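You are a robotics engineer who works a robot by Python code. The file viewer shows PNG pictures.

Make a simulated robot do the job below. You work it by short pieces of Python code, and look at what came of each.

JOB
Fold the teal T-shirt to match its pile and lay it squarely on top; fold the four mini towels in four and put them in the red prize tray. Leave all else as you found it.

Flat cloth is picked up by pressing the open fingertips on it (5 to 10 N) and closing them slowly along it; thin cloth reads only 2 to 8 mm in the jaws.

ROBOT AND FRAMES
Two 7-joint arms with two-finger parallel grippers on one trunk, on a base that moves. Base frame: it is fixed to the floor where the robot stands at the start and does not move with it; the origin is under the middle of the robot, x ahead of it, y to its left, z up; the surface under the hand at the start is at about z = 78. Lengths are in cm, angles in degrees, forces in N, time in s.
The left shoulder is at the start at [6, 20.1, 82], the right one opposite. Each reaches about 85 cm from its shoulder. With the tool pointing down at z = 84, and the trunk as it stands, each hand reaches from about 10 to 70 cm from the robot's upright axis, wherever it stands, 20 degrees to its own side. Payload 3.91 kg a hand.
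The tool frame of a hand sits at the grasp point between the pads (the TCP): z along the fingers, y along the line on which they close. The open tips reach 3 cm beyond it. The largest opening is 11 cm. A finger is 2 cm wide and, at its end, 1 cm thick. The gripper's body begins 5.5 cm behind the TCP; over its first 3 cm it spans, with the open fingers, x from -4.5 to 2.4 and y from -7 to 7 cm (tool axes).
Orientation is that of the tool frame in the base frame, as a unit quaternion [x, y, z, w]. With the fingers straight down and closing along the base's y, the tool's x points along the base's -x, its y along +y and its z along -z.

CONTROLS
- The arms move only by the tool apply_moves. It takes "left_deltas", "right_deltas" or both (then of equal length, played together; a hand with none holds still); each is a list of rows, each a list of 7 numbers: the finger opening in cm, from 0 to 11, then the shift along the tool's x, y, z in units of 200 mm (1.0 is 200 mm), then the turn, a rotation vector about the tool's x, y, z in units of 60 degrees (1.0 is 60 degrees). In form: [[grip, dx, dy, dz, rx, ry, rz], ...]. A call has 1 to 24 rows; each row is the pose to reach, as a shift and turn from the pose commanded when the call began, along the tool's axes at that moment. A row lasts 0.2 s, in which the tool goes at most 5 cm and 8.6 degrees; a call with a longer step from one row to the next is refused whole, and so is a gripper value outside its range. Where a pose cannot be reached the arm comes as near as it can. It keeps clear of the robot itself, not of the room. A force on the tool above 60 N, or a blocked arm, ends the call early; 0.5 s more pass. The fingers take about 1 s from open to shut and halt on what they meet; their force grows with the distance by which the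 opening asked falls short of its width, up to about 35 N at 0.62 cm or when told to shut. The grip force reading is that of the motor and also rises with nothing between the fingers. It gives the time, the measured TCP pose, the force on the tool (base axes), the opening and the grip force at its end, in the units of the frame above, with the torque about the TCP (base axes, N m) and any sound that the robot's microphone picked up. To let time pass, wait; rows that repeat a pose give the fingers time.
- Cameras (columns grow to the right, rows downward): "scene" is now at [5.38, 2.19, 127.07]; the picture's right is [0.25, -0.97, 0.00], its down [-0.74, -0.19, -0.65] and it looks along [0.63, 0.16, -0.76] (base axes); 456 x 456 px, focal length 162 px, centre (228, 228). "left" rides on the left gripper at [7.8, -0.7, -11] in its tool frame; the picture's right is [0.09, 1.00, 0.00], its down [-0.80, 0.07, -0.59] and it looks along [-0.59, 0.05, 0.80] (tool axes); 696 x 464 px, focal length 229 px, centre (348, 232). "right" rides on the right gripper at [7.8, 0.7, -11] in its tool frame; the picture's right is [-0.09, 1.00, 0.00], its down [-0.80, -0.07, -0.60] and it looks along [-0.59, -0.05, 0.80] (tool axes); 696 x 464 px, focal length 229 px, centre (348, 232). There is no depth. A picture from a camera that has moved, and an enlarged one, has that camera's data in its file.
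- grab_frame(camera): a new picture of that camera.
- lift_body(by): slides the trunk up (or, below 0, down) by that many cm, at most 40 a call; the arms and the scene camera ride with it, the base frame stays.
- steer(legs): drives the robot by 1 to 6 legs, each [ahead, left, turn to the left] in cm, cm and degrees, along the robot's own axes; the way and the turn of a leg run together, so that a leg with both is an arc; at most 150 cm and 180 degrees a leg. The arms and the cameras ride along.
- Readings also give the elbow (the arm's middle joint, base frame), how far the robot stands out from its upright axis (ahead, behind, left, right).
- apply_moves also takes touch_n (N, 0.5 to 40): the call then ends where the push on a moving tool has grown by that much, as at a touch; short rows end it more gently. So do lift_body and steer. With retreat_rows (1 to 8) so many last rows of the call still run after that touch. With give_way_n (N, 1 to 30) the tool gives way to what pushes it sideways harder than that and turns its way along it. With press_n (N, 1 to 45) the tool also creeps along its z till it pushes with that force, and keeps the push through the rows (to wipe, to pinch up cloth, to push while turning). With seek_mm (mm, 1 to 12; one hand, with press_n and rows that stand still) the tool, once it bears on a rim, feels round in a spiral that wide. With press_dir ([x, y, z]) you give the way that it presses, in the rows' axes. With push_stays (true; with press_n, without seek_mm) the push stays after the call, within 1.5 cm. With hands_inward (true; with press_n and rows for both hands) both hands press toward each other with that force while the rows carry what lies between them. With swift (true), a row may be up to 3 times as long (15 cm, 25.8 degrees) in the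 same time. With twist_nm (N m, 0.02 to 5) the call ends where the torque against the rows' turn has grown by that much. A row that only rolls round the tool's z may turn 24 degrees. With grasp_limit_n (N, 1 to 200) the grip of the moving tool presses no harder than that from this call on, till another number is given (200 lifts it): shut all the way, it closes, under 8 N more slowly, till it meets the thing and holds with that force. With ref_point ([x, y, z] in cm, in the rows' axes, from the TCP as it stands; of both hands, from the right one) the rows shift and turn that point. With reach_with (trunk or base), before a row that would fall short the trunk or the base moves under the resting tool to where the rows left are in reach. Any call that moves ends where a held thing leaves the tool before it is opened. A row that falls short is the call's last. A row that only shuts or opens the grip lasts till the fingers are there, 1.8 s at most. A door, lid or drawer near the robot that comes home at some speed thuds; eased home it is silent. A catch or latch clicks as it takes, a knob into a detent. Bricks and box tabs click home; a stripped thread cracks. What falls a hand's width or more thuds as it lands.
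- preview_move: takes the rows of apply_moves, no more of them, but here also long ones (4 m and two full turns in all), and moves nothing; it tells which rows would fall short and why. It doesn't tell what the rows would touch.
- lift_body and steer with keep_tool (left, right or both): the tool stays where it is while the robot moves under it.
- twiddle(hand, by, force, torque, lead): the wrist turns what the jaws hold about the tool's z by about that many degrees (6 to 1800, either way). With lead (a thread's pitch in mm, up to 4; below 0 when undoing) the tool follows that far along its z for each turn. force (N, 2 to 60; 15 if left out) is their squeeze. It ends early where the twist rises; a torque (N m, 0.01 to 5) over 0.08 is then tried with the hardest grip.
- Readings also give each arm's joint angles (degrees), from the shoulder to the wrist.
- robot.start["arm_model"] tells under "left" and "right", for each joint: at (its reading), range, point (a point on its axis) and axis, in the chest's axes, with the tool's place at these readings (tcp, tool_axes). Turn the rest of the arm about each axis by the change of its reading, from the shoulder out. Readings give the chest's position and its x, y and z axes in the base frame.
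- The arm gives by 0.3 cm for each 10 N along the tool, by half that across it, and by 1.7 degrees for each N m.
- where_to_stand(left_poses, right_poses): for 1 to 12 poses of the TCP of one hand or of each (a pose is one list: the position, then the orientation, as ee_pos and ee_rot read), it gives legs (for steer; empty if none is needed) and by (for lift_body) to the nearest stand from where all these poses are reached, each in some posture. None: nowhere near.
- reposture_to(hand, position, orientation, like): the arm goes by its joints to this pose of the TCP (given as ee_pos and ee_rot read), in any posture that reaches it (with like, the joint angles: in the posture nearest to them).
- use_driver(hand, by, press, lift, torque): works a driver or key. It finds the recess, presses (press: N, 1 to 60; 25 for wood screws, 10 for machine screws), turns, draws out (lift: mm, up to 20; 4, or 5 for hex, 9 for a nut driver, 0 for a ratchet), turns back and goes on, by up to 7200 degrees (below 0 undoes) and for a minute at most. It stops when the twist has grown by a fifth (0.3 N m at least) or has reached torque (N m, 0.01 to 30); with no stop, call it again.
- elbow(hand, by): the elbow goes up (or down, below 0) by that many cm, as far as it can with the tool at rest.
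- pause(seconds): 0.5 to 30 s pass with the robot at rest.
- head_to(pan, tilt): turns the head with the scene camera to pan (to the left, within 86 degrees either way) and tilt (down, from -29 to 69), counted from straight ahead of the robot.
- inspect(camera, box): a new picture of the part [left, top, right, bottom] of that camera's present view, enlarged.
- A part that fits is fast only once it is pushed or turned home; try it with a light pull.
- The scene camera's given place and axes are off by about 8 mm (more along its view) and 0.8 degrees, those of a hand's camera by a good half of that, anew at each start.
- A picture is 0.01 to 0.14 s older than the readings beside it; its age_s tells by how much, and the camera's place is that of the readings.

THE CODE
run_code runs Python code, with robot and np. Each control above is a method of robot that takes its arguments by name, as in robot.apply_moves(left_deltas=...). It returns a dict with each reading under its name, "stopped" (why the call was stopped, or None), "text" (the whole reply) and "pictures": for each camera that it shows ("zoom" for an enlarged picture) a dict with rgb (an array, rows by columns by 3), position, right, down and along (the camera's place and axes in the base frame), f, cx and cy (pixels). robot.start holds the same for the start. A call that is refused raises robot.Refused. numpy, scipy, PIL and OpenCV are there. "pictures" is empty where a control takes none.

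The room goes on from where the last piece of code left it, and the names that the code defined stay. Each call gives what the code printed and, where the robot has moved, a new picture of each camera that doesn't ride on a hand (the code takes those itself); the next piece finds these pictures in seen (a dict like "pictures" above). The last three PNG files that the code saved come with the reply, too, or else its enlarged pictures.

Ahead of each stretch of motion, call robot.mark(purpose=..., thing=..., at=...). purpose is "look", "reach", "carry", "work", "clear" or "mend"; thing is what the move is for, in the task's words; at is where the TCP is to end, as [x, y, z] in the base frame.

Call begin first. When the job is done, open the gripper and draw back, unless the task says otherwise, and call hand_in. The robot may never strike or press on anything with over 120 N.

Request:
begin()

```text
The code runs in /workdir/runs/start0.
t: 0.0
left_ee_pos: [41.87, 39.98, 91.34]
left_ee_rot: [0.0, 1.0, -0.001, -0.001]
left_force: [0.0, 0.0, 0.0]
left_ft_torque: [0.0, 0.0, 0.0]
left_opening: 11.01
left_finger_force: 0.1
left_joint angles: [10.7, 9.3, -2.8, 77.8, -19.0, 88.1, -13.6]
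left_elbow: [11.4, 32.5, 113.0]
right_ee_pos: [51.32, -2.27, 95.99]
right_ee_rot: [0.0, 1.0, 0.0, -0.001]
right_force: [0.0, 0.0, 0.0]
right_ft_torque: [0.0, 0.0, 0.0]
right_opening: 11.01
right_finger_force: 0.0
right_joint angles: [-29.5, 41.2, 6.6, 47.2, -21.2, 102.8, 32.1]
right_elbow: [25.4, -18.6, 109.6]
trunk travel left (down, up): [-26.4, 32.6]
robot x, y, heading: [-0.34, 0.03, 0.1]
stands out: [56.0, 29.0, 47.0, 30.0]
chest position: [0.15, 0.07, 81.97]
chest axes: [[1.0, 0.0, -0.0019], [0.0, 1.0, -0.0009], [0.0019, 0.0009, 1.0]]
head pan, tilt: [14.3, 49.7]
at 0 s; pictures: scene
```

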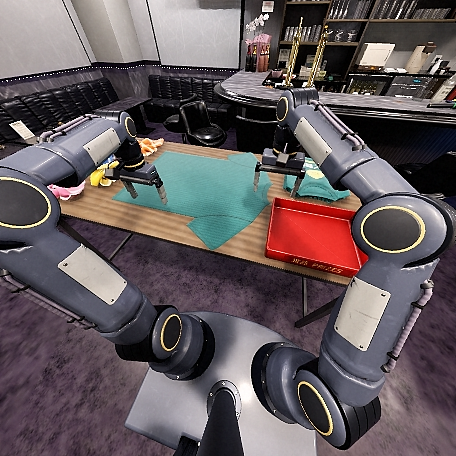

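```python
from PIL import Image
import numpy as np, json
print(robot.start.keys())
def save(p,name):
    Image.fromarray(np.asarray(p['rgb']).astype(np.uint8)).save(name)
r=robot.inspect(camera='scene',box=[30,110,380,300])
print(r['text'])
p=r['pictures']['zoom']; print({k:v for k,v in p.items() if k!='rgb'}, p['rgb'].shape)
save(p,'a.png')
L0=robot.grab_frame(camera='left')['pictures']['left'];save(L0,'l.png')
R0=robot.grab_frame(camera='right')['pictures']['right'];save(R0,'r.png')
print(robot.start['arm_model'])
```

```text
dict_keys(['stopped', 'text', 't', 'left_ee_pos', 'left_ee_rot', 'left_force', 'left_ft_torque', 'left_opening', 'left_finger_force', 'left_joint angles', 'left_elbow', 'right_ee_pos', 'right_ee_rot', 'right_force', 'right_ft_torque', 'right_opening', 'right_finger_force', 'right_joint angles', 'right_elbow', 'trunk travel left (down, up)', 'robot x, y, heading', 'stands out', 'chest position', 'chest axes', 'head pan, tilt', 'pictures', 'arm_model'])
1.30 times; it has an f, cx and cy of its own
{'position': array([  5.38,   2.19, 127.07]), 'right': array([ 2.469e-01, -9.691e-01,  4.000e-04]), 'down': array([-0.7403, -0.1888, -0.6452]), 'along': array([ 0.6254,  0.159 , -0.764 ]), 'f': 210.6, 'cx': 258.0, 'cy': 258.0, 'age_s': 0.019} (456, 456, 3)
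{'left': {'at': [10.75, 9.34, -2.78, 77.76, -19.03, 88.14, -13.64], 'range': [[-129.0, 129.0], [-84.0, 118.0], [-147.0, 147.0], [2.0, 152.0], [-164.0, 164.0], [-115.0, 115.0], [-172.0, 172.0]], 'point': [[5.88, 14.56, -15.07], [5.85, 20.07, 0.05], [7.45, 23.78, 9.35], [11.18, 32.44, 31.05], [20.88, 34.8, 30.75], [41.48, 39.8, 30.11], [41.5, 39.81, 23.11]], 'axis': [[-0.0017, 0.3421, 0.9397], [-0.1858, 0.9232, -0.3364], [-0.1577, -0.366, -0.9172], [-0.2326, 0.9164, -0.3257], [-0.9713, -0.2359, 0.03], [-0.236, 0.9718, 0.0003], [-0.0024, -0.0008, 1.0]], 'slides': [False, False, False, False, False, False, False], 'tcp': [41.53, 39.82, 9.61], 'tool_axes': [[-1.0, -0.0001, -0.0024], [-0.0001, 1.0, 0.0008], [0.0024, 0.0008, -1.0]]}, 'right': {'at': [-29.53, 41.21, 6.59, 47.16, -21.24, 102.85, 32.14], 'range': [[-129.0, 129.0], [-84.0, 118.0], [-147.0, 147.0], [2.0, 152.0], [-164.0, 164.0], [-115.0, 115.0], [-172.0, 172.0]], 'point': [[5.88, -14.68, -15.1], [5.85, -20.21, 0.02], [11.64, -19.74, 8.32], [25.17, -18.65, 27.7], [33.41, -13.47, 29.95], [50.9, -2.46, 34.73], [50.92, -2.45, 27.73]], 'axis': [[0.0017, 0.3437, -0.9391], [-0.4934, 0.8171, 0.2982], [0.5717, 0.0463, 0.8192], [-0.5653, 0.7458, 0.3524], [0.8247, 0.5187, 0.2252], [-0.5323, 0.8466, -0.0007], [0.0028, 0.001, -1.0]], 'slides': [False, False, False, False, False, False, False], 'tcp': [50.96, -2.44, 14.23], 'tool_axes': [[-1.0, -0.0004, -0.0028], [-0.0004, 1.0, 0.001], [0.0028, 0.001, -1.0]]}}
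at 0 s; pictures: a.png, l.png, r.png
```

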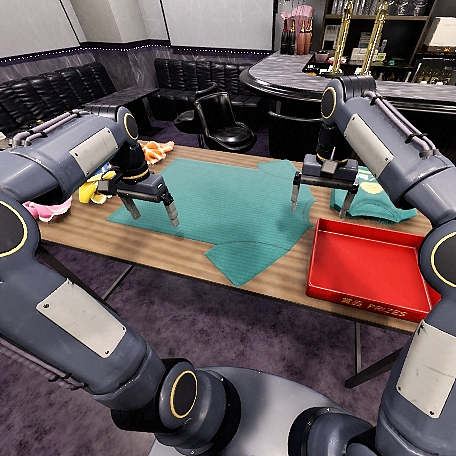

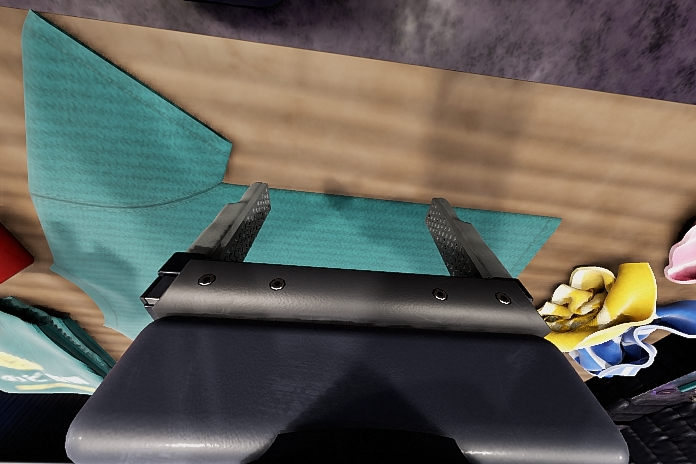

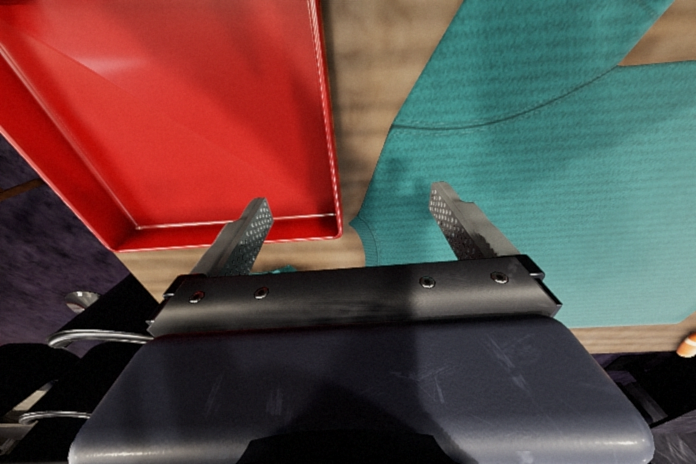

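```python
import cv2
from scipy.spatial.transform import Rotation as Rot
def unproj(p,u,v,z=78.0):
    d=np.array(p['along'])+np.array(p['right'])*(u-p['cx'])/p['f']+np.array(p['down'])*(v-p['cy'])/p['f']
    o=np.array(p['position']); return o+d*(z-o[2])/d[2]
def proj(p,X):
    X=np.asarray(X,float)-np.array(p['position'])
    w=X@np.array(p['along'])
    return np.stack([p['cx']+p['f']*(X@np.array(p['right']))/w, p['cy']+p['f']*(X@np.array(p['down']))/w],-1),w
def ortho(p,x0,x1,y0,y1,s=8,z=78.0,grid=10):
    # image: up=+x, left=+y
    H=int((x1-x0)*s);W=int((y1-y0)*s)
    xs=x1-(np.arange(H)+.5)/s; ys=y1-(np.arange(W)+.5)/s
    X=np.stack([np.repeat(xs[:,None],W,1),np.repeat(ys[None],H,0),np.full((H,W),z)],-1)
    uv,w=proj(p,X); uv[w<1]=-10
    im=cv2.remap(np.asarray(p['rgb']).astype(np.uint8),(uv[...,0]-.5).astype(np.float32),(uv[...,1]-.5).astype(np.float32),cv2.INTER_CUBIC)
    return im
def addgrid(im,x0,x1,y0,y1,s,grid=10):
    im=im.copy(); ov=im.copy()
    for x in np.arange(np.ceil(x0/grid)*grid,x1+.01,grid):
        r=int((x1-x)*s); cv2.line(ov,(0,r),(im.shape[1],r),(255,255,255),1)
    for y in np.arange(np.ceil(y0/grid)*grid,y1+.01,grid):
        c=int((y1-y)*s); cv2.line(ov,(c,0),(c,im.shape[0]),(255,255,255),1)
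    im=cv2.addWeighted(im,.65,ov,.35,0)
    for x in np.arange(np.ceil(x0/grid)*grid,x1+.01,grid):
        r=int((x1-x)*s); cv2.putText(im,'%g'%x,(1,r-2),0,.4,(255,255,0),1)
    for y in np.arange(np.ceil(y0/grid)*grid,y1+.01,grid):
        c=int((y1-y)*s); cv2.putText(im,'%g'%y,(c+2,11),0,.4,(255,255,0),1)
    return im
def saveo(p,name,x0,x1,y0,y1,s=8,z=78.0,grid=10):
    im=addgrid(ortho(p,x0,x1,y0,y1,s,z),x0,x1,y0,y1,s,grid); Image.fromarray(im).save(name)
def zoom(cam,box):
    return robot.inspect(camera=cam,box=[int(b) for b in box])['pictures']['zoom']
def saveup(p,name,k=2):
    im=np.asarray(p['rgb']).astype(np.uint8); Image.fromarray(cv2.resize(im,None,fx=k,fy=k,interpolation=cv2.INTER_CUBIC)).save(name)
Z1=zoom('scene',[270,140,370,240]); saveup(Z1,'a.png')
Z2=zoom('scene',[40,110,180,250]); saveup(Z2,'b.png')
Z3=zoom('scene',[105,110,295,300]); saveup(Z3,'c.png')
```

```text
at 0 s; pictures: a.png, b.png, c.png
```

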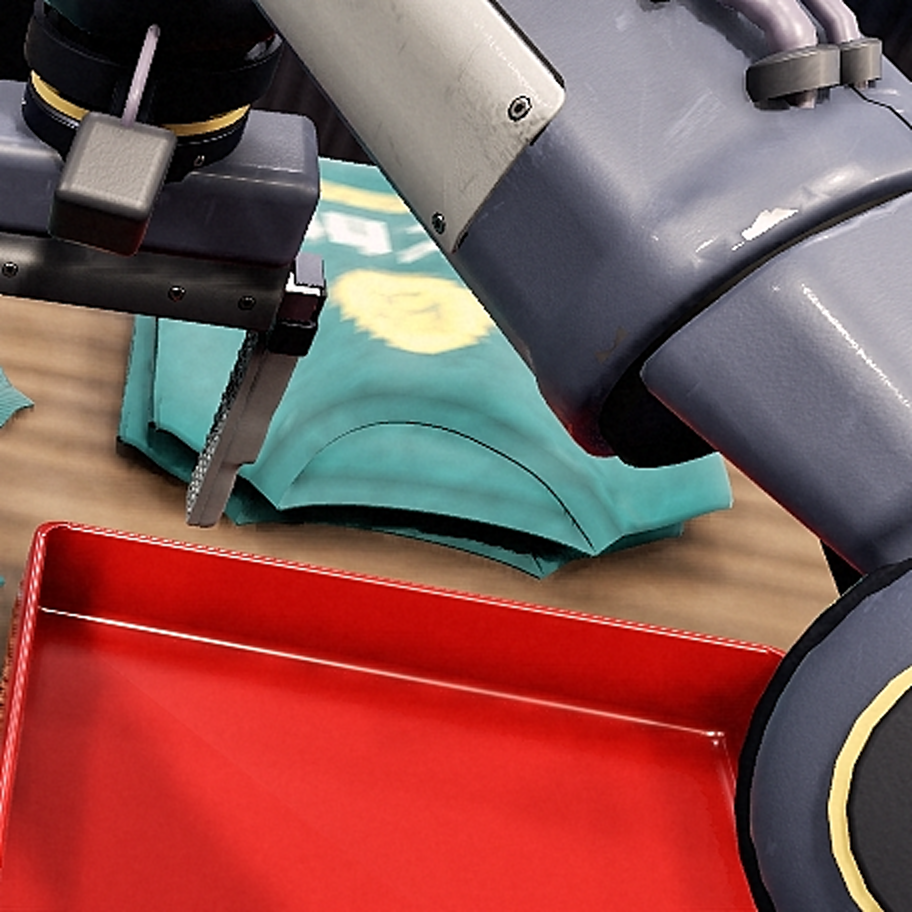

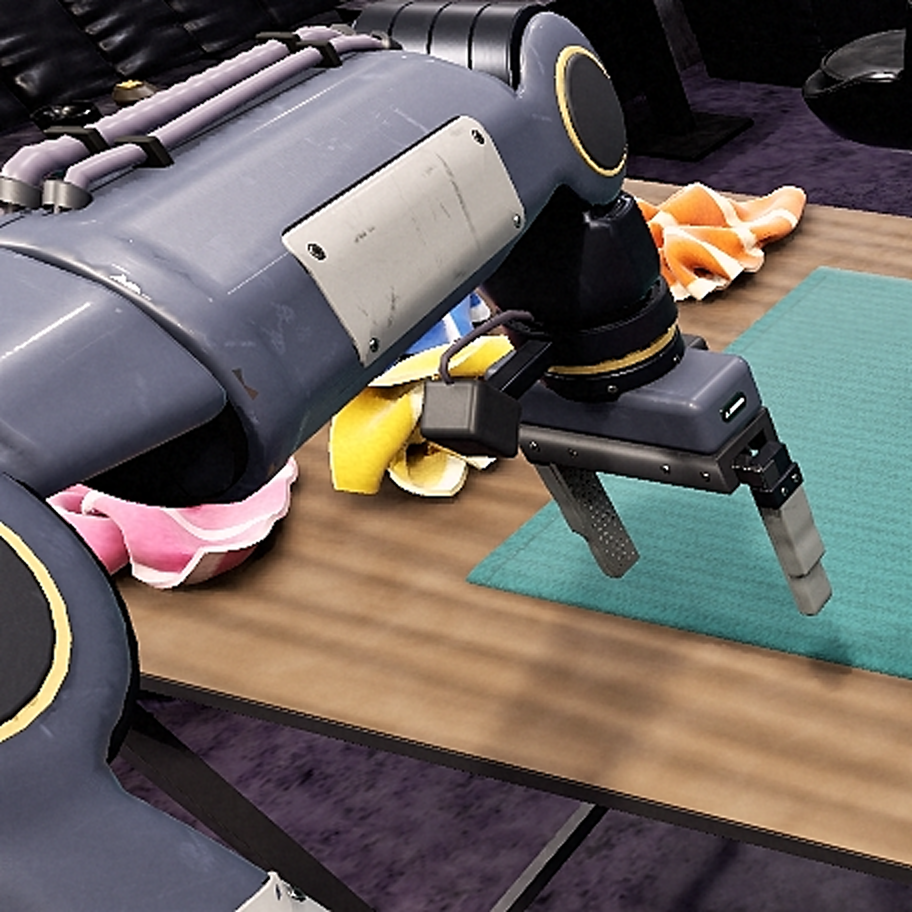

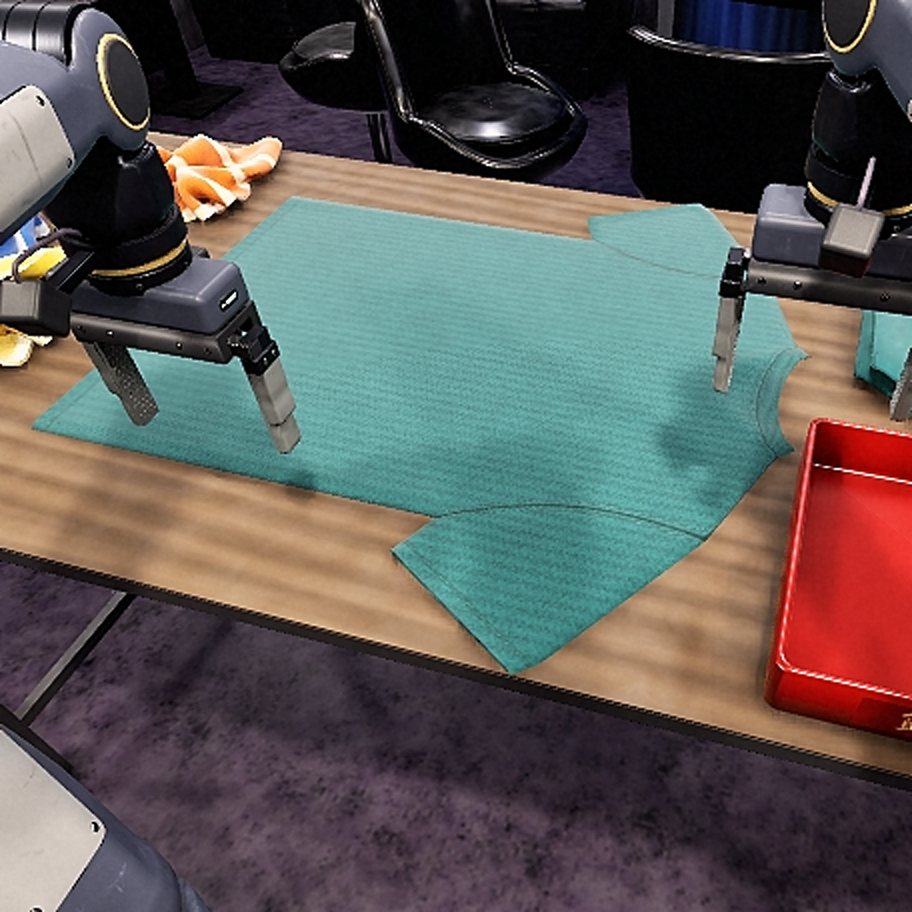

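```python
def mosaic(cam,boxes,x0,x1,y0,y1,s,z=78.0):
    out=None
    for b in boxes:
        p=zoom(cam,b); im=ortho(p,x0,x1,y0,y1,s,z)
        m=ortho({**p,'rgb':np.full_like(p['rgb'],255)},x0,x1,y0,y1,s,z)[...,0]>=254
        m=cv2.erode(m.astype(np.uint8),np.ones((3,3)))>0
        if out is None: out=im
        out[m]=im[m]
    return out
boxes=[[0,0,456,456]]+[[u,v,u+114,v+114] for u in (0,100,200,300) for v in (100,190)]
M0=mosaic('scene',boxes,15,115,-50,110,7)
Image.fromarray(addgrid(M0,15,115,-50,110,7)).save('a.png')
saveo(L0,'b.png',15,115,-50,110,7)
saveo(R0,'c.png',15,115,-50,110,7)
```

```text
at 0 s; pictures: a.png, b.png, c.png
```

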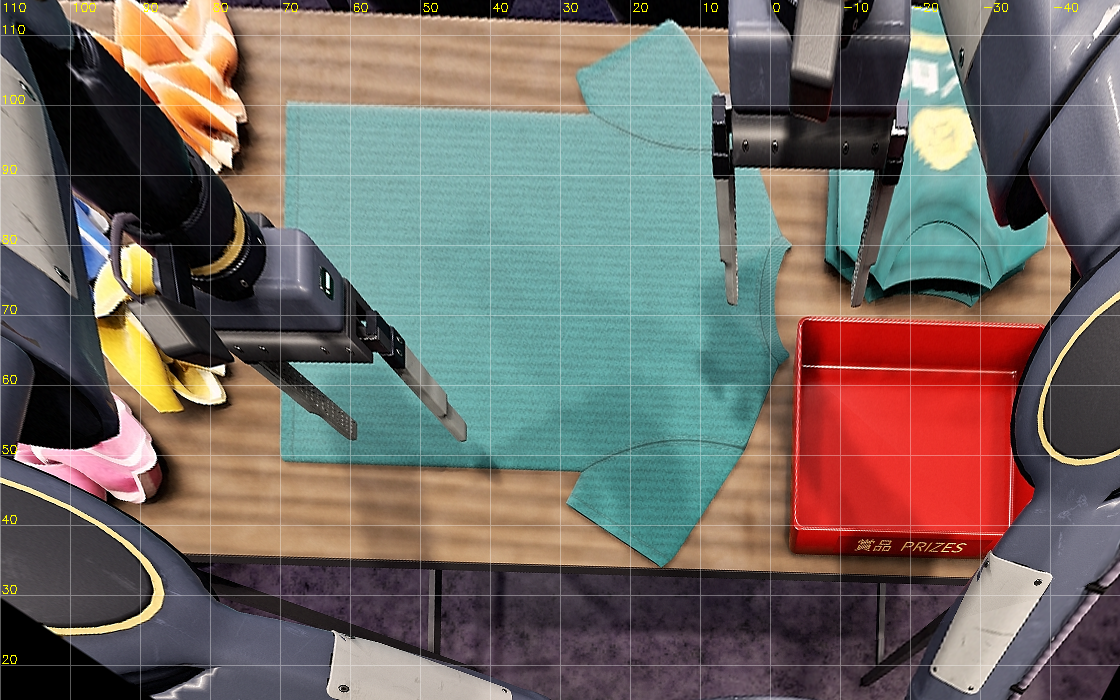

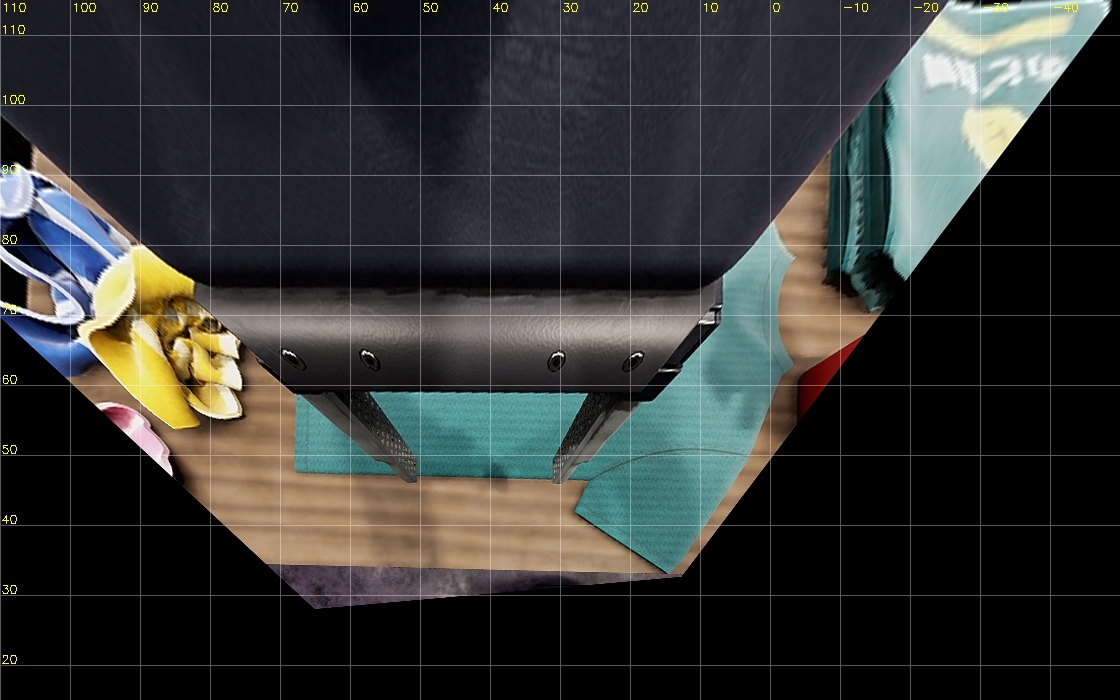

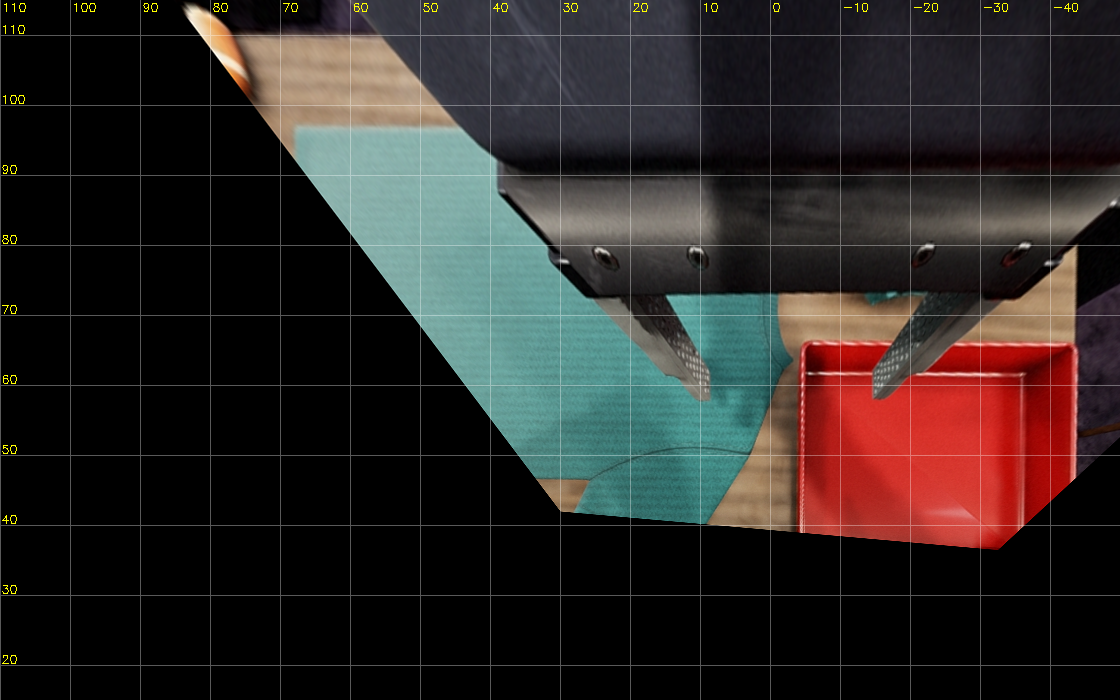

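```python
import time
D=[0,1,0,0]
for lp,rp in [([[96,66,81]+D],[[106,18,81]+D]),([[96,66,81]+D],[[95,8,81]+D]),([[48,66,81]+D,[70,66,82]+D],[[37,18,81]+D,[80,18,83]+D]),([[104,-10,88]+D],[[104,-36,88]+D])]:
    r=robot.where_to_stand(left_poses=lp,right_poses=rp); print(r['text'])
Z=zoom('scene',[110,246,320,456]); saveup(Z,'a.png')
print([m for m in dir(robot) if not m.startswith('_')])
```

```text
legs: [[120.0, 30.0, 0.0], [0.0, 0.0, 90.0]]
by: 0.0
legs: [[37.5, 37.5, 0.0]]
by: 30.0
legs: [[30.0, 15.0, 0.0], [0.0, 0.0, 15.0]]
by: 0.0
legs: [[120.0, -7.5, 0.0], [0.0, 0.0, -90.0]]
by: -10.0
['Refused', 'start']
at 0 s; pictures: scene, a.png
```

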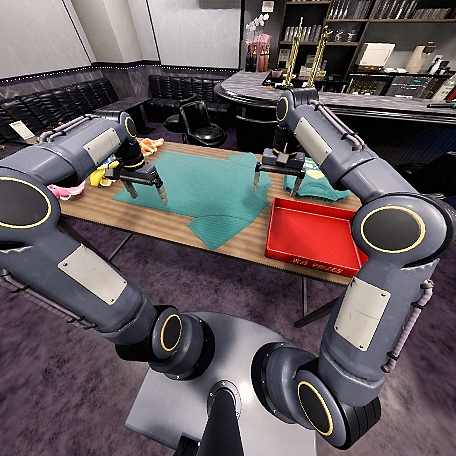

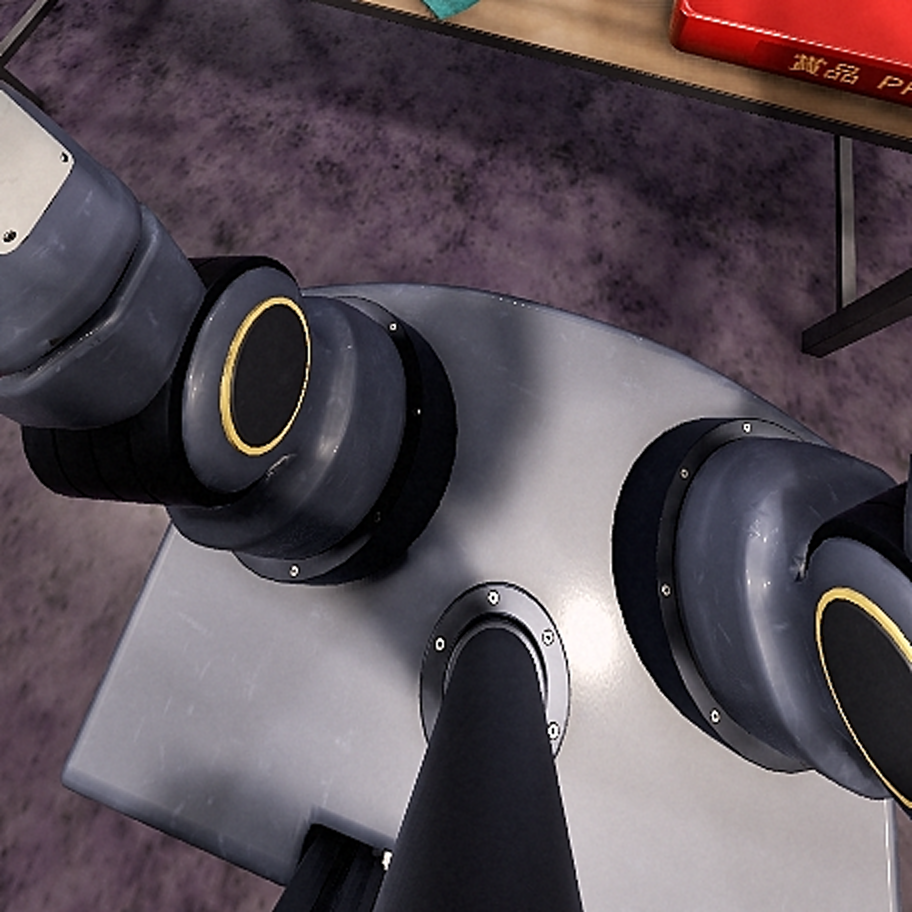

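```python
lib = r'''
import numpy as np, cv2
from PIL import Image
from scipy.spatial.transform import Rotation as Rot, Slerp
from scipy.optimize import least_squares
S={}
def upd(r):
    for k,v in r.items():
        if k not in('pictures','text'): S[k]=v
    return r
def pose(h): return np.array(S[h+'_ee_pos'],float),Rot.from_quat(S[h+'_ee_rot'])
R_DOWN=Rot.from_quat([0,1,0,0])
def ori(yaw=0,tilt=0,tdir=0):
    """fingers down, turned by yaw about z (0: closing along y); then tips leaned by tilt toward heading tdir"""
    a=np.radians(tdir); ax=np.array([np.sin(a),-np.cos(a),0])
    return Rot.from_rotvec(ax*np.radians(tilt))*Rot.from_euler('z',yaw,degrees=True)*R_DOWN
def st(r=None):
    if r is not None and r.get('stopped'): print('STOPPED:',r['stopped'])
    for h in('left','right'):
        p,R=pose(h); m=R.as_matrix()
        print(h[0].upper(),np.round(p,1),'yaw',round(np.degrees(np.arctan2(-m[0,1],m[1,1]))),'z',np.round(m[:,2],2),'op',S[h+'_opening'],'gf',S[h+'_finger_force'],'F',S[h+'_force'],'el',S[h+'_elbow'])
    print('t',S['t'],'base',S['robot x, y, heading'],'chest z',S['chest position'][2])
    if r is not None:
        for l in r['text'].split('\n'):
            if not any(l.startswith(k) for k in('t:','left_','right_','trunk travel','robot x','stands out','chest ','head pan')): print('  >',l)
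AM=robot.start['arm_model']
def fk(h,q,pts=False):
    m=AM[h]; R=np.eye(3); t=np.zeros(3); P=[]
    for i in range(7):
        p=np.array(m['point'][i]); P.append(R@p+t)
        Ri=Rot.from_rotvec(np.array(m['axis'][i])/np.linalg.norm(m['axis'][i])*np.radians(q[i]-m['at'][i])).as_matrix()
        t=R@(p-Ri@p)+t; R=R@Ri
    tcp=R@np.array(m['tcp'])+t; ax=R@np.array(m['tool_axes']).T
    return (tcp,ax,np.array(P)) if pts else (tcp,ax)
def ik(h,p,R,base=None,q0=None):
    if base is None: base=list(S['robot x, y, heading'])+[S['chest position'][2]]
    B=Rot.from_euler('z',base[2],degrees=True); o=np.array([base[0]+.4,base[1],base[3]])
    pl=B.inv().apply(np.array(p)-o); Rl=(B.inv()*R)
    if q0 is None: q0=S[h+'_joint angles']
    rg=np.array(AM[h]['range']); q0=np.clip(q0,rg[:,0]+3.1,rg[:,1]-3.1)
    def f(q):
        t,a=fk(h,q); return np.r_[t-pl,(Rot.from_matrix(a)*Rl.inv()).as_rotvec()*30,(q-q0)*0.002]
    s=least_squares(f,q0,bounds=(rg[:,0]+3,rg[:,1]-3))
    P=B.apply(fk(h,s.x,True)[2])+o
    return s.x,np.linalg.norm(s.fun[:6]),P
def to_rows(h,poses,start=None):
    p0,R0=start if start is not None else pose(h)
    rows=[]
    for p,R,g in poses:
        rows.append([float(np.clip(g,0,11))]+list(R0.inv().apply(np.array(p)-p0)/20)+list((R0.inv()*R).as_rotvec(degrees=True)/60))
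    return [[float(x) for x in r] for r in rows]
G={'left':11.0,'right':11.0}
def dense(h,wps,smooth=True,n=400):
    p0,R0=pose(h); P=[p0];Rs=[R0];gs=[G[h]]
    for w in wps:
        P.append(np.array(w[0],float)); Rs.append(w[1] if len(w)>1 and w[1] is not None else Rs[-1]); gs.append(w[2] if len(w)>2 and w[2] is not None else gs[-1])
    return np.array(P),Rot.concatenate(Rs),np.array(gs)
def plan(left=None,right=None,step=4.0,astep=7.5,ease=True,smooth=True):
    """waypoints (pos,R,grip); both hands reach their k-th waypoint together"""
    from scipy.interpolate import PchipInterpolator
    D={h:dense(h,w) for h,w in(('left',left),('right',right)) if w}
    K=len(next(iter(D.values()))[0]); assert all(len(d[0])==K for d in D.values())
    seg=np.full(K-1,1e-3)
    for P,Rs,gs in D.values():
        seg=np.maximum(seg,np.linalg.norm(np.diff(P,axis=0),axis=1)/step)
        seg=np.maximum(seg,np.degrees((Rs[:-1].inv()*Rs[1:]).magnitude())/astep)
    T=np.r_[0,np.cumsum(seg)]; u=np.linspace(0,T[-1],600)
    F={}
    for h,(P,Rs,gs) in D.items():
        fp=PchipInterpolator(T,P) if smooth and K>2 else (lambda t,P=P:np.stack([np.interp(t,T,P[:,i]) for i in range(3)],-1))
        F[h]=(fp,Slerp(T,Rs),gs)
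    ds=np.full(len(u)-1,1e-9)
    for fp,fr,gs in F.values():
        ds=np.maximum(ds,np.linalg.norm(np.diff(fp(u),axis=0),axis=1)/step); rr=fr(u)
        ds=np.maximum(ds,np.degrees((rr[:-1].inv()*rr[1:]).magnitude())/astep)
    s=np.r_[0,np.cumsum(ds)]; L=s[-1]
    n=max(1,int(np.ceil(L-1e-6)))
    w=np.ones(n)
    if ease and n>=3: w=np.r_[.5,np.ones(n-1),.5]
    tt=np.interp(np.cumsum(w)/w.sum()*L,s,u); tt[-1]=T[-1]; tt=np.clip(tt,0,T[-1])
    return {h:[(fp(t),fr(t),float(np.interp(t,T,gs))) for t in tt] for h,(fp,fr,gs) in F.items()}
def preview(pl):
    n=len(next(iter(pl.values()))); idx=np.unique(np.linspace(0,n-1,min(n,24)).round().astype(int))
    r=robot.preview_move(**{h+'_deltas':to_rows(h,[v[i] for i in idx]) for h,v in pl.items()}); print(n,'rows:',r['text']); return r
def run(pl,quiet=False,**kw):
    n=len(next(iter(pl.values()))); k=int(np.ceil(n/24)); cuts=np.linspace(0,n,k+1).round().astype(int)
    for a,b in zip(cuts[:-1],cuts[1:]):
        r=upd(robot.apply_moves(**{h+'_deltas':to_rows(h,v[a:b]) for h,v in pl.items()},**kw))
        for h,v in pl.items(): G[h]=v[b-1][2]
        if r['stopped']: break
    if not quiet or r['stopped']: st(r)
    return r
def go(left=None,right=None,step=4.0,astep=7.5,quiet=False,smooth=True,**kw):
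    return run(plan(left,right,step,astep,smooth=smooth),quiet=quiet,**kw)
def cam(c): return robot.grab_frame(camera=c)['pictures'][c]
'''
open('lib.py','w').write(lib); exec(lib)
upd(robot.start)
print(fk('left',S['left_joint angles'])[0])
for base in ([10,40,0,113],[20,40,0,113],[30,40,0,113],[38,40,0,113]):
    print(base,[round(ik(h,p,R,base)[1],1) for h,p,R in [('left',[48,66,81],ori(90)),('right',[37,18,81],ori(-90)),('left',[68,66,82],ori(90)),('right',[80,18,82],ori(-90)),('left',[96,66,81],ori(90)),('right',[106,18,81],ori(-90))]])
robot.mark(purpose='reach',thing='teal T-shirt',at=[41.9,40,91.3])
r=upd(robot.lift_body(by=32,keep_tool='both')); st(r); print(r['text'])
```

```text
[41.53183163 39.79133386  9.62218304]
[10, 40, 0, 113] [np.float64(0.0), np.float64(0.0), np.float64(0.0), np.float64(0.0), np.float64(13.3), np.float64(21.5)]
[20, 40, 0, 113] [np.float64(0.0), np.float64(1.5), np.float64(0.0), np.float64(0.0), np.float64(5.0), np.float64(13.1)]
[30, 40, 0, 113] [np.float64(0.0), np.float64(5.8), np.float64(0.0), np.float64(0.0), np.float64(0.0), np.float64(4.8)]
[38, 40, 0, 113] [np.float64(3.8), np.float64(3.5), np.float64(0.0), np.float64(0.0), np.float64(0.0), np.float64(0.0)]
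L [41.9 40.  91.2] yaw 0 z [-0. -0. -1.] op 11.01 gf 0.1 F [0.1, -0.1, -0.1] el [24.1, 36.4, 137.4]
R [51.3 -2.2 95.9] yaw 0 z [-0. -0. -1.] op 11.01 gf 0.1 F [-0.1, -0.2, -0.1] el [31.9, -18.0, 135.6]
t 5.2 base [-0.34, 0.03, 0.1] chest z 113.92
t: 5.2
left_ee_pos: [41.89, 39.98, 91.24]
left_ee_rot: [0.0, 1.0, -0.001, -0.001]
left_force: [0.1, -0.1, -0.1]
left_ft_torque: [0.02, 0.01, -0.01]
left_opening: 11.01
left_finger_force: 0.1
left_joint angles: [21.9, 35.2, -8.7, 102.2, -22.1, 35.2, -11.2]
left_elbow: [24.1, 36.4, 137.4]
right_ee_pos: [51.28, -2.25, 95.93]
right_ee_rot: [0.0, 1.0, -0.001, -0.001]
right_force: [-0.1, -0.2, -0.1]
right_ft_torque: [0.03, 0.0, 0.0]
right_opening: 11.01
right_finger_force: 0.1
right_joint angles: [-20.0, 54.6, 2.1, 83.5, -26.1, 52.5, 39.3]
right_elbow: [31.9, -18.0, 135.6]
trunk travel left (down, up): [-58.4, 0.6]
robot x, y, heading: [-0.34, 0.03, 0.1]
stands out: [57.0, 29.0, 47.0, 29.0]
chest position: [0.26, 0.11, 113.92]
chest axes: [[1.0, 0.0, -0.0023], [0.0, 1.0, -0.001], [0.0023, 0.001, 1.0]]
head pan, tilt: [14.3, 49.7]
at 5 s; pictures: scene
```

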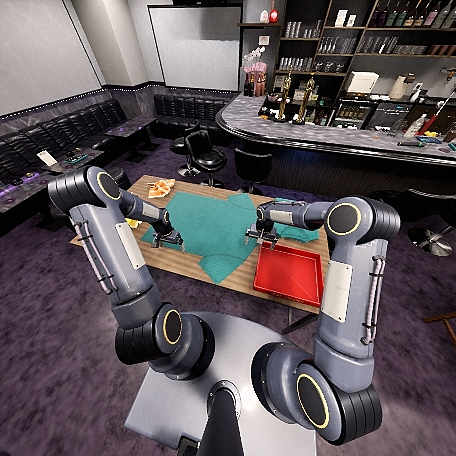

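```python
def scene_ortho(x0,x1,y0,y1,s,z=78.0,name='a.png',grid=10,tile=76,fix=None):
    p=cam('scene')
    uv,w=proj(p,[[x,y,z] for x in(x0,x1) for y in(y0,y1)])
    u0,v0=np.clip(uv.min(0)-2,0,456); u1,v1=np.clip(uv.max(0)+2,0,456)
    tile=max(tile,int(162*456/ (np.linalg.norm(np.array([(x0+x1)/2,(y0+y1)/2,z])-p['position'])*s)))
    tile=min(tile,456)
    us=np.linspace(u0,max(u0,u1-tile),int(np.ceil(max(0,u1-u0-tile)/(tile-6)))+1); vs=np.linspace(v0,max(v0,v1-tile),int(np.ceil(max(0,v1-v0-tile)/(tile-6)))+1)
    boxes=[[min(int(u),456-tile),min(int(v),456-tile),min(int(u),456-tile)+tile,min(int(v),456-tile)+tile] for u in us for v in vs]
    M=mosaic('scene',boxes,x0,x1,y0,y1,s,z)
    if name: Image.fromarray(addgrid(M,x0,x1,y0,y1,s,grid)).save(name)
    return M
M1=scene_ortho(25,120,-50,125,6.5)
Z=zoom('scene',[255,185,331,261]); saveup(Z,'b.png')
Zp1=Z
# pile, from the left hand's camera
Z=zoom('left',[0,280,140,420]); saveup(Z,'c.png',1.5); ZL=Z
```

```text
at 5 s; pictures: a.png, b.png, c.png
```

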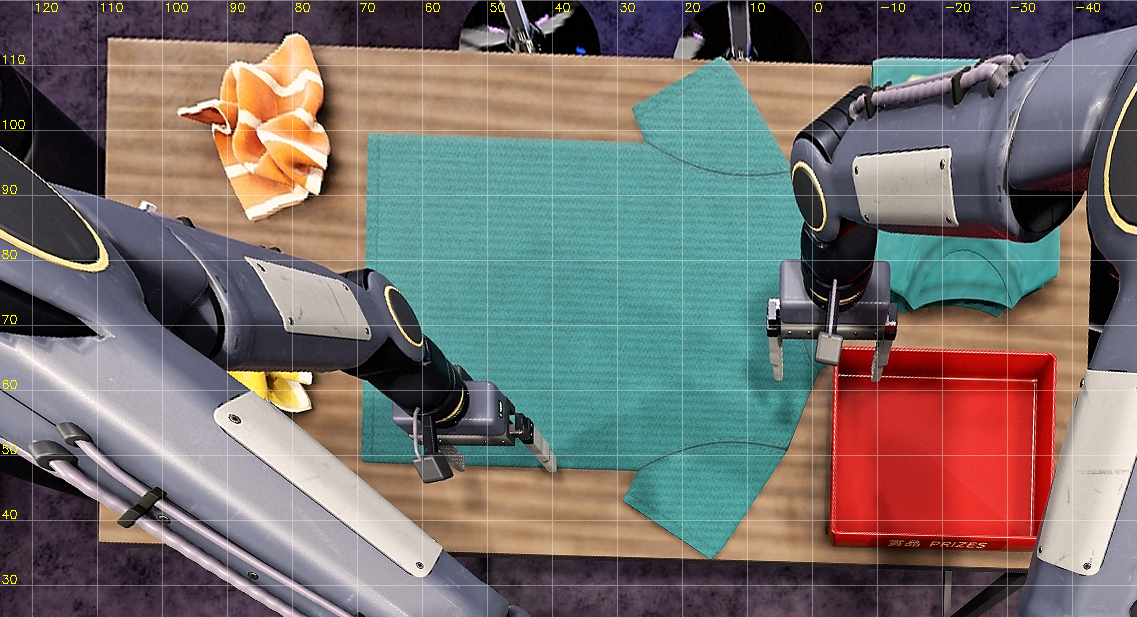

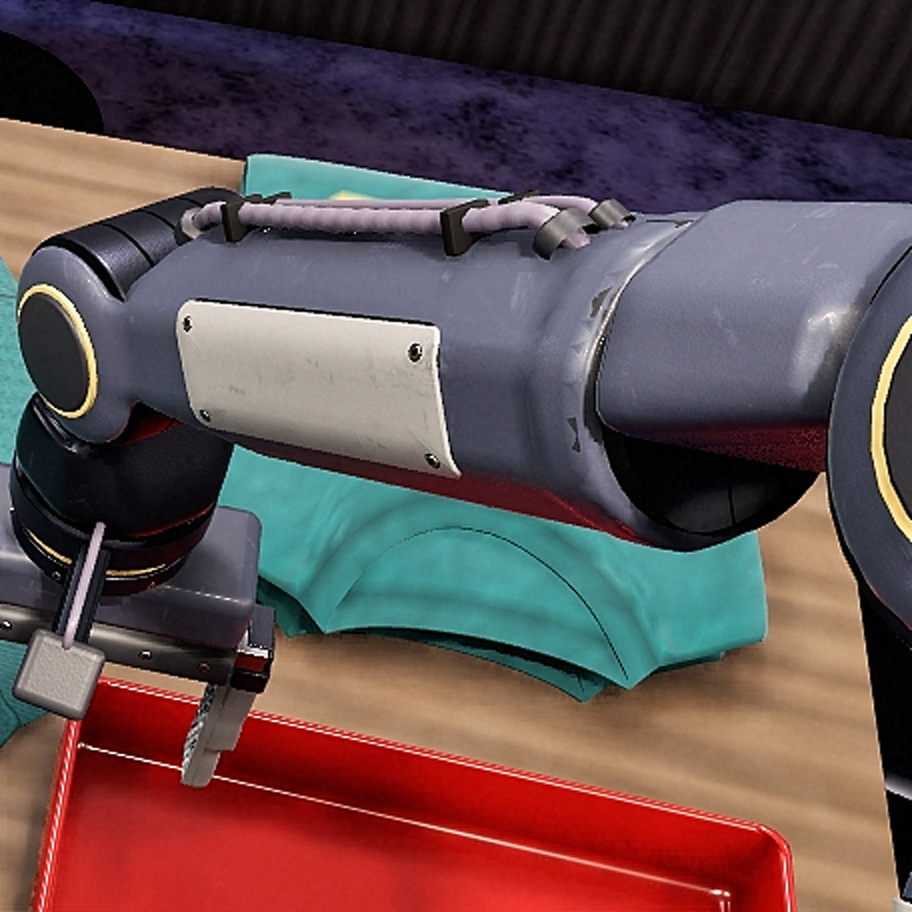

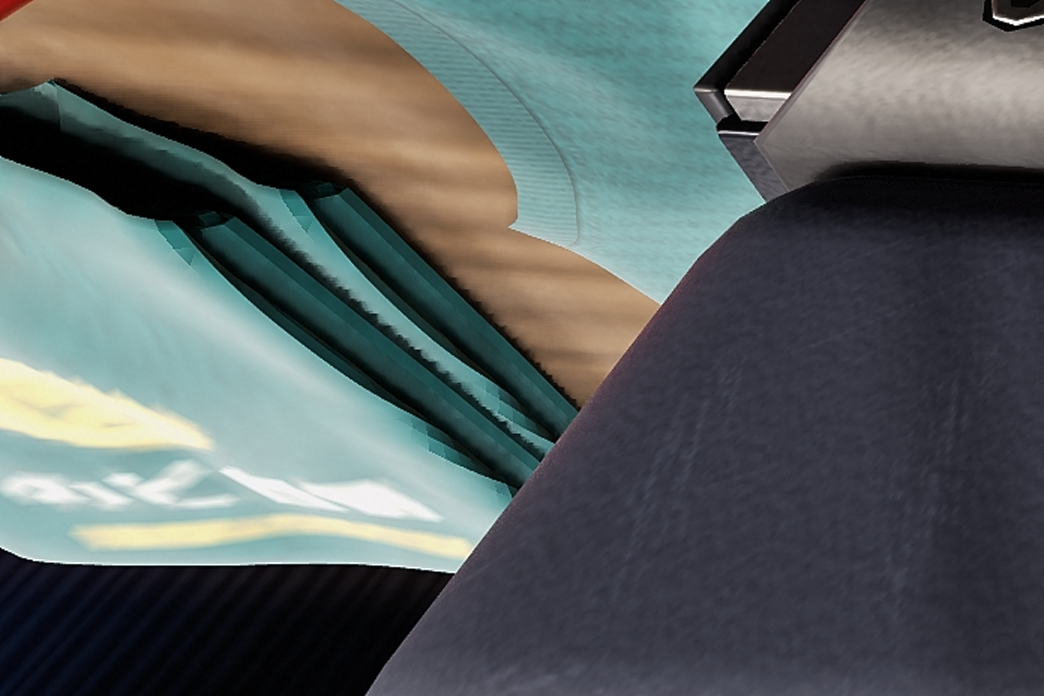

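```python
VIEWS={'L0':L0,'R0':R0,'S0':robot.start['pictures']['scene']}
robot.mark(purpose='reach',thing='teal T-shirt',at=[45,26,92])
pl=plan(left=[([45,26,92],ori(90),5)],right=[([33,-24,94],ori(-90),5)])
r=preview(pl)
```

```text
14 rows: every row is in reach
at 5 s; pictures: scene
```

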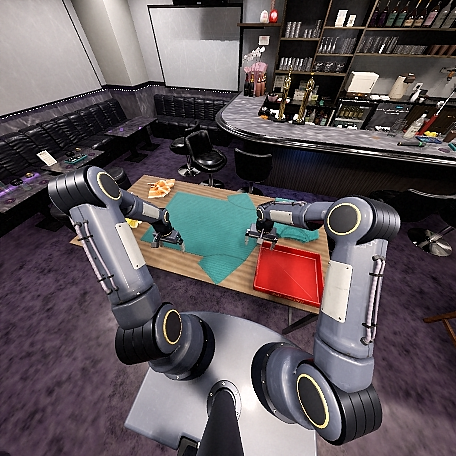

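```python
r=run(pl)
print(S['left_joint angles'],S['right_joint angles'])
L1=cam('left');R1=cam('right');save(L1,'l.png');save(R1,'r.png')
VIEWS['L1']=L1;VIEWS['R1']=R1
M2=scene_ortho(60,120,-50,10,12,z=82,grid=5)
```

```text
L [44.9 25.9 92.2] yaw 90 z [ 0.  0. -1.] op 4.9 gf 0.0 F [0.0, 0.2, 0.0] el [28.4, 22.3, 139.2]
R [ 32.9 -24.2  94.1] yaw -90 z [ 0.  0. -1.] op 4.91 gf 0.2 F [0.1, 0.2, 0.0] el [21.3, -25.0, 143.7]
t 9.5 base [-0.34, 0.03, 0.1] chest z 113.91
  > left joints allow a turn about the tool's z of: [300.0, -140.0]
  > right joints allow a turn about the tool's z of: [150.0, -310.0]
[-16.4, 43.7, -33.4, 106.1, 4.5, 32.2, 77.6] [-20.3, 28.8, -32.4, 131.2, -13.2, 21.0, 93.8]
at 10 s; pictures: scene, l.png, r.png, a.png
```

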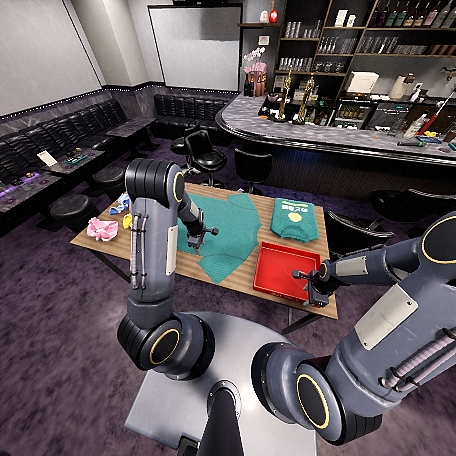

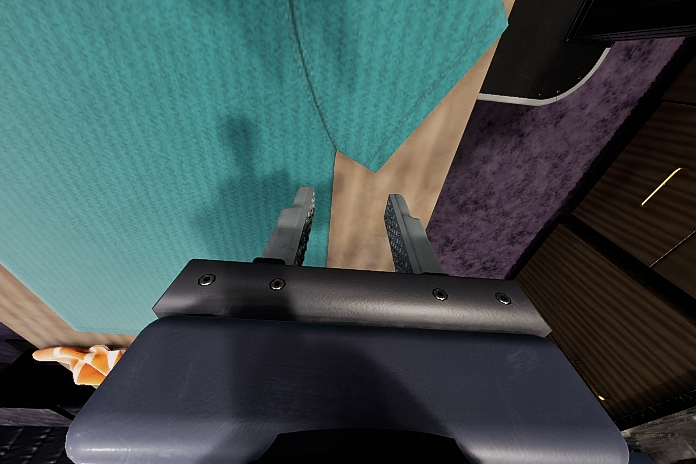

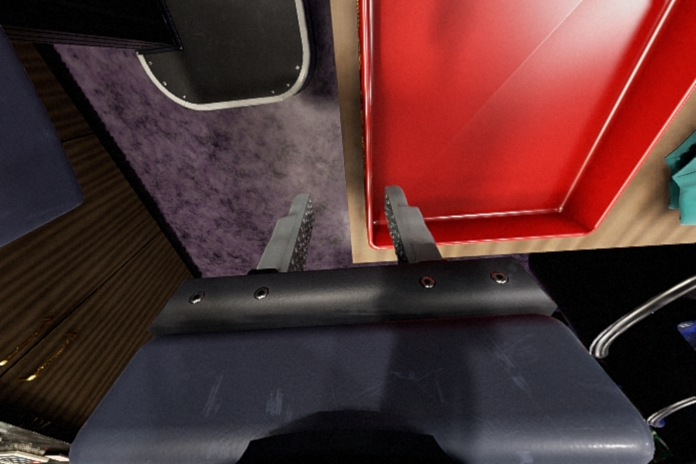

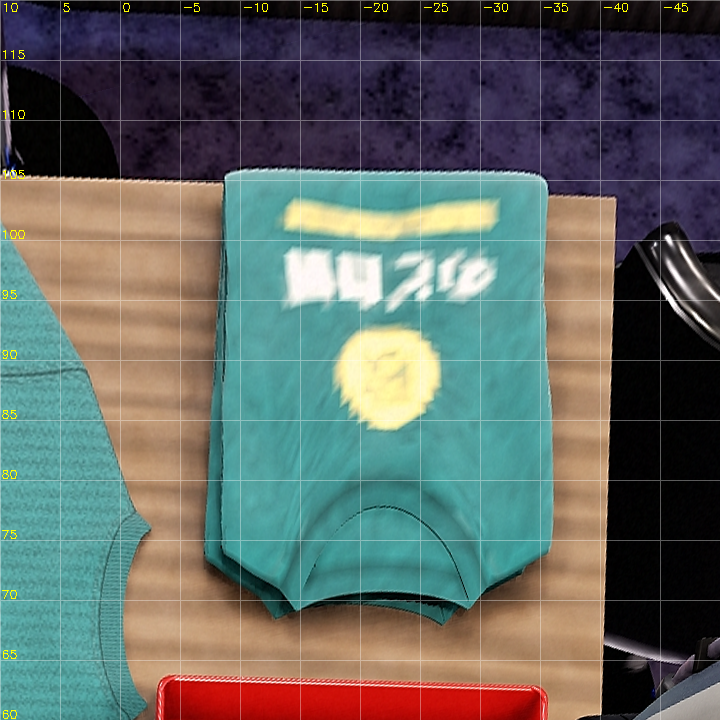

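```python
S2=cam('scene'); VIEWS['S2']=S2
Z=zoom('right',[0,0,300,260]); 
im=np.asarray(Z['rgb']).astype(float); Image.fromarray((255*(im/255)**.6).astype(np.uint8)).save('a.png')
for z in(92,):
    saveo(S2,'b.png',-25,35,-35,35,10,z=z,grid=5)
print(R1['position'])
def ray(p,u,v):
    d=np.array(p['along'])+np.array(p['right'])*(u-p['cx'])/p['f']+np.array(p['down'])*(v-p['cy'])/p['f']; return np.array(p['position']),d/np.linalg.norm(d)
for uv in[(83,200),(0,25),(40,110),(0,245)]:
    print(uv,[np.round(unproj(R1,*uv,z),1) for z in(92,88,84,80,76)])
for uv in[(170,98),(300,92),(140,57)]:
    print(uv,[np.round(unproj(R1,*uv,z),1) for z in(40,30,20)])
```

```text
[ 33.74 -16.48 105.08]
(83, 200) [array([ 16.3, -22. ,  92. ]), array([ 11. , -23.7,  88. ]), array([  5.7, -25.4,  84. ]), array([  0.4, -27.1,  80. ]), array([ -5. , -28.7,  76. ])]
(0, 25) [array([ 19.3, -13.9,  92. ]), array([ 14.8, -13.1,  88. ]), array([ 10.4, -12.3,  84. ]), array([  6. , -11.5,  80. ]), array([  1.5, -10.7,  76. ])]
(40, 110) [array([ 18.1, -17. ,  92. ]), array([ 13.3, -17.2,  88. ]), array([  8.6, -17.3,  84. ]), array([  3.8, -17.5,  80. ]), array([ -1. , -17.6,  76. ])]
(0, 245) [array([  7.5, -24.9,  92. ]), array([ -0.6, -27.5,  88. ]), array([ -8.6, -30.1,  84. ]), array([-16.6, -32.7,  80. ]), array([-24.7, -35.2,  76. ])]
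(170, 98) [array([-10.1, -19.5,  40. ]), array([-16.8, -19.9,  30. ]), array([-23.6, -20.4,  20. ])]
(300, 92) [array([ 22., -21.,  40.]), array([ 20.2, -21.7,  30. ]), array([ 18.4, -22.4,  20. ])]
(140, 57) [array([-12.4, -11.2,  40. ]), array([-19.5, -10.4,  30. ]), array([-26.6,  -9.6,  20. ])]
at 10 s; pictures: a.png, b.png
```

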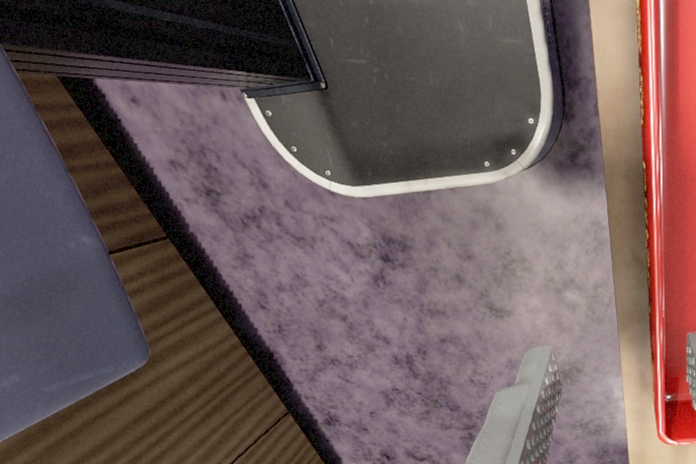

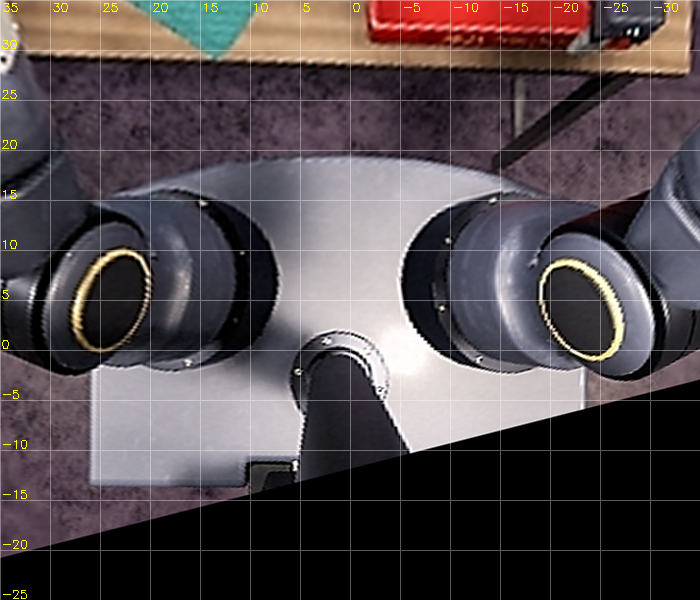

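```python
robot.mark(purpose='reach',thing='teal T-shirt, near hem corner and near sleeve',at=[48.5,65.5,92])
r=upd(robot.steer(legs=[[3.5,39.5,0]])); st(r)
L2=cam('left');R2=cam('right');save(L2,'l.png');save(R2,'r.png')
VIEWS['L2']=L2;VIEWS['R2']=R2;VIEWS['S3']=cam('scene')
M3=scene_ortho(25,120,-50,125,6.5)
```

```text
L [48.2 65.3 92.2] yaw 90 z [ 0.  0. -1.] op 4.9 gf 0.0 F [-0.1, -0.1, -0.1] el [31.8, 61.7, 139.2]
R [36.4 15.2 94. ] yaw -90 z [ 0.  0. -1.] op 4.91 gf 0.1 F [-0.1, -0.2, 0.2] el [24.8, 14.5, 143.7]
t 12.1 base [3.48, 39.31, -0.1] chest z 113.91
at 12 s; pictures: scene, l.png, r.png, a.png
```

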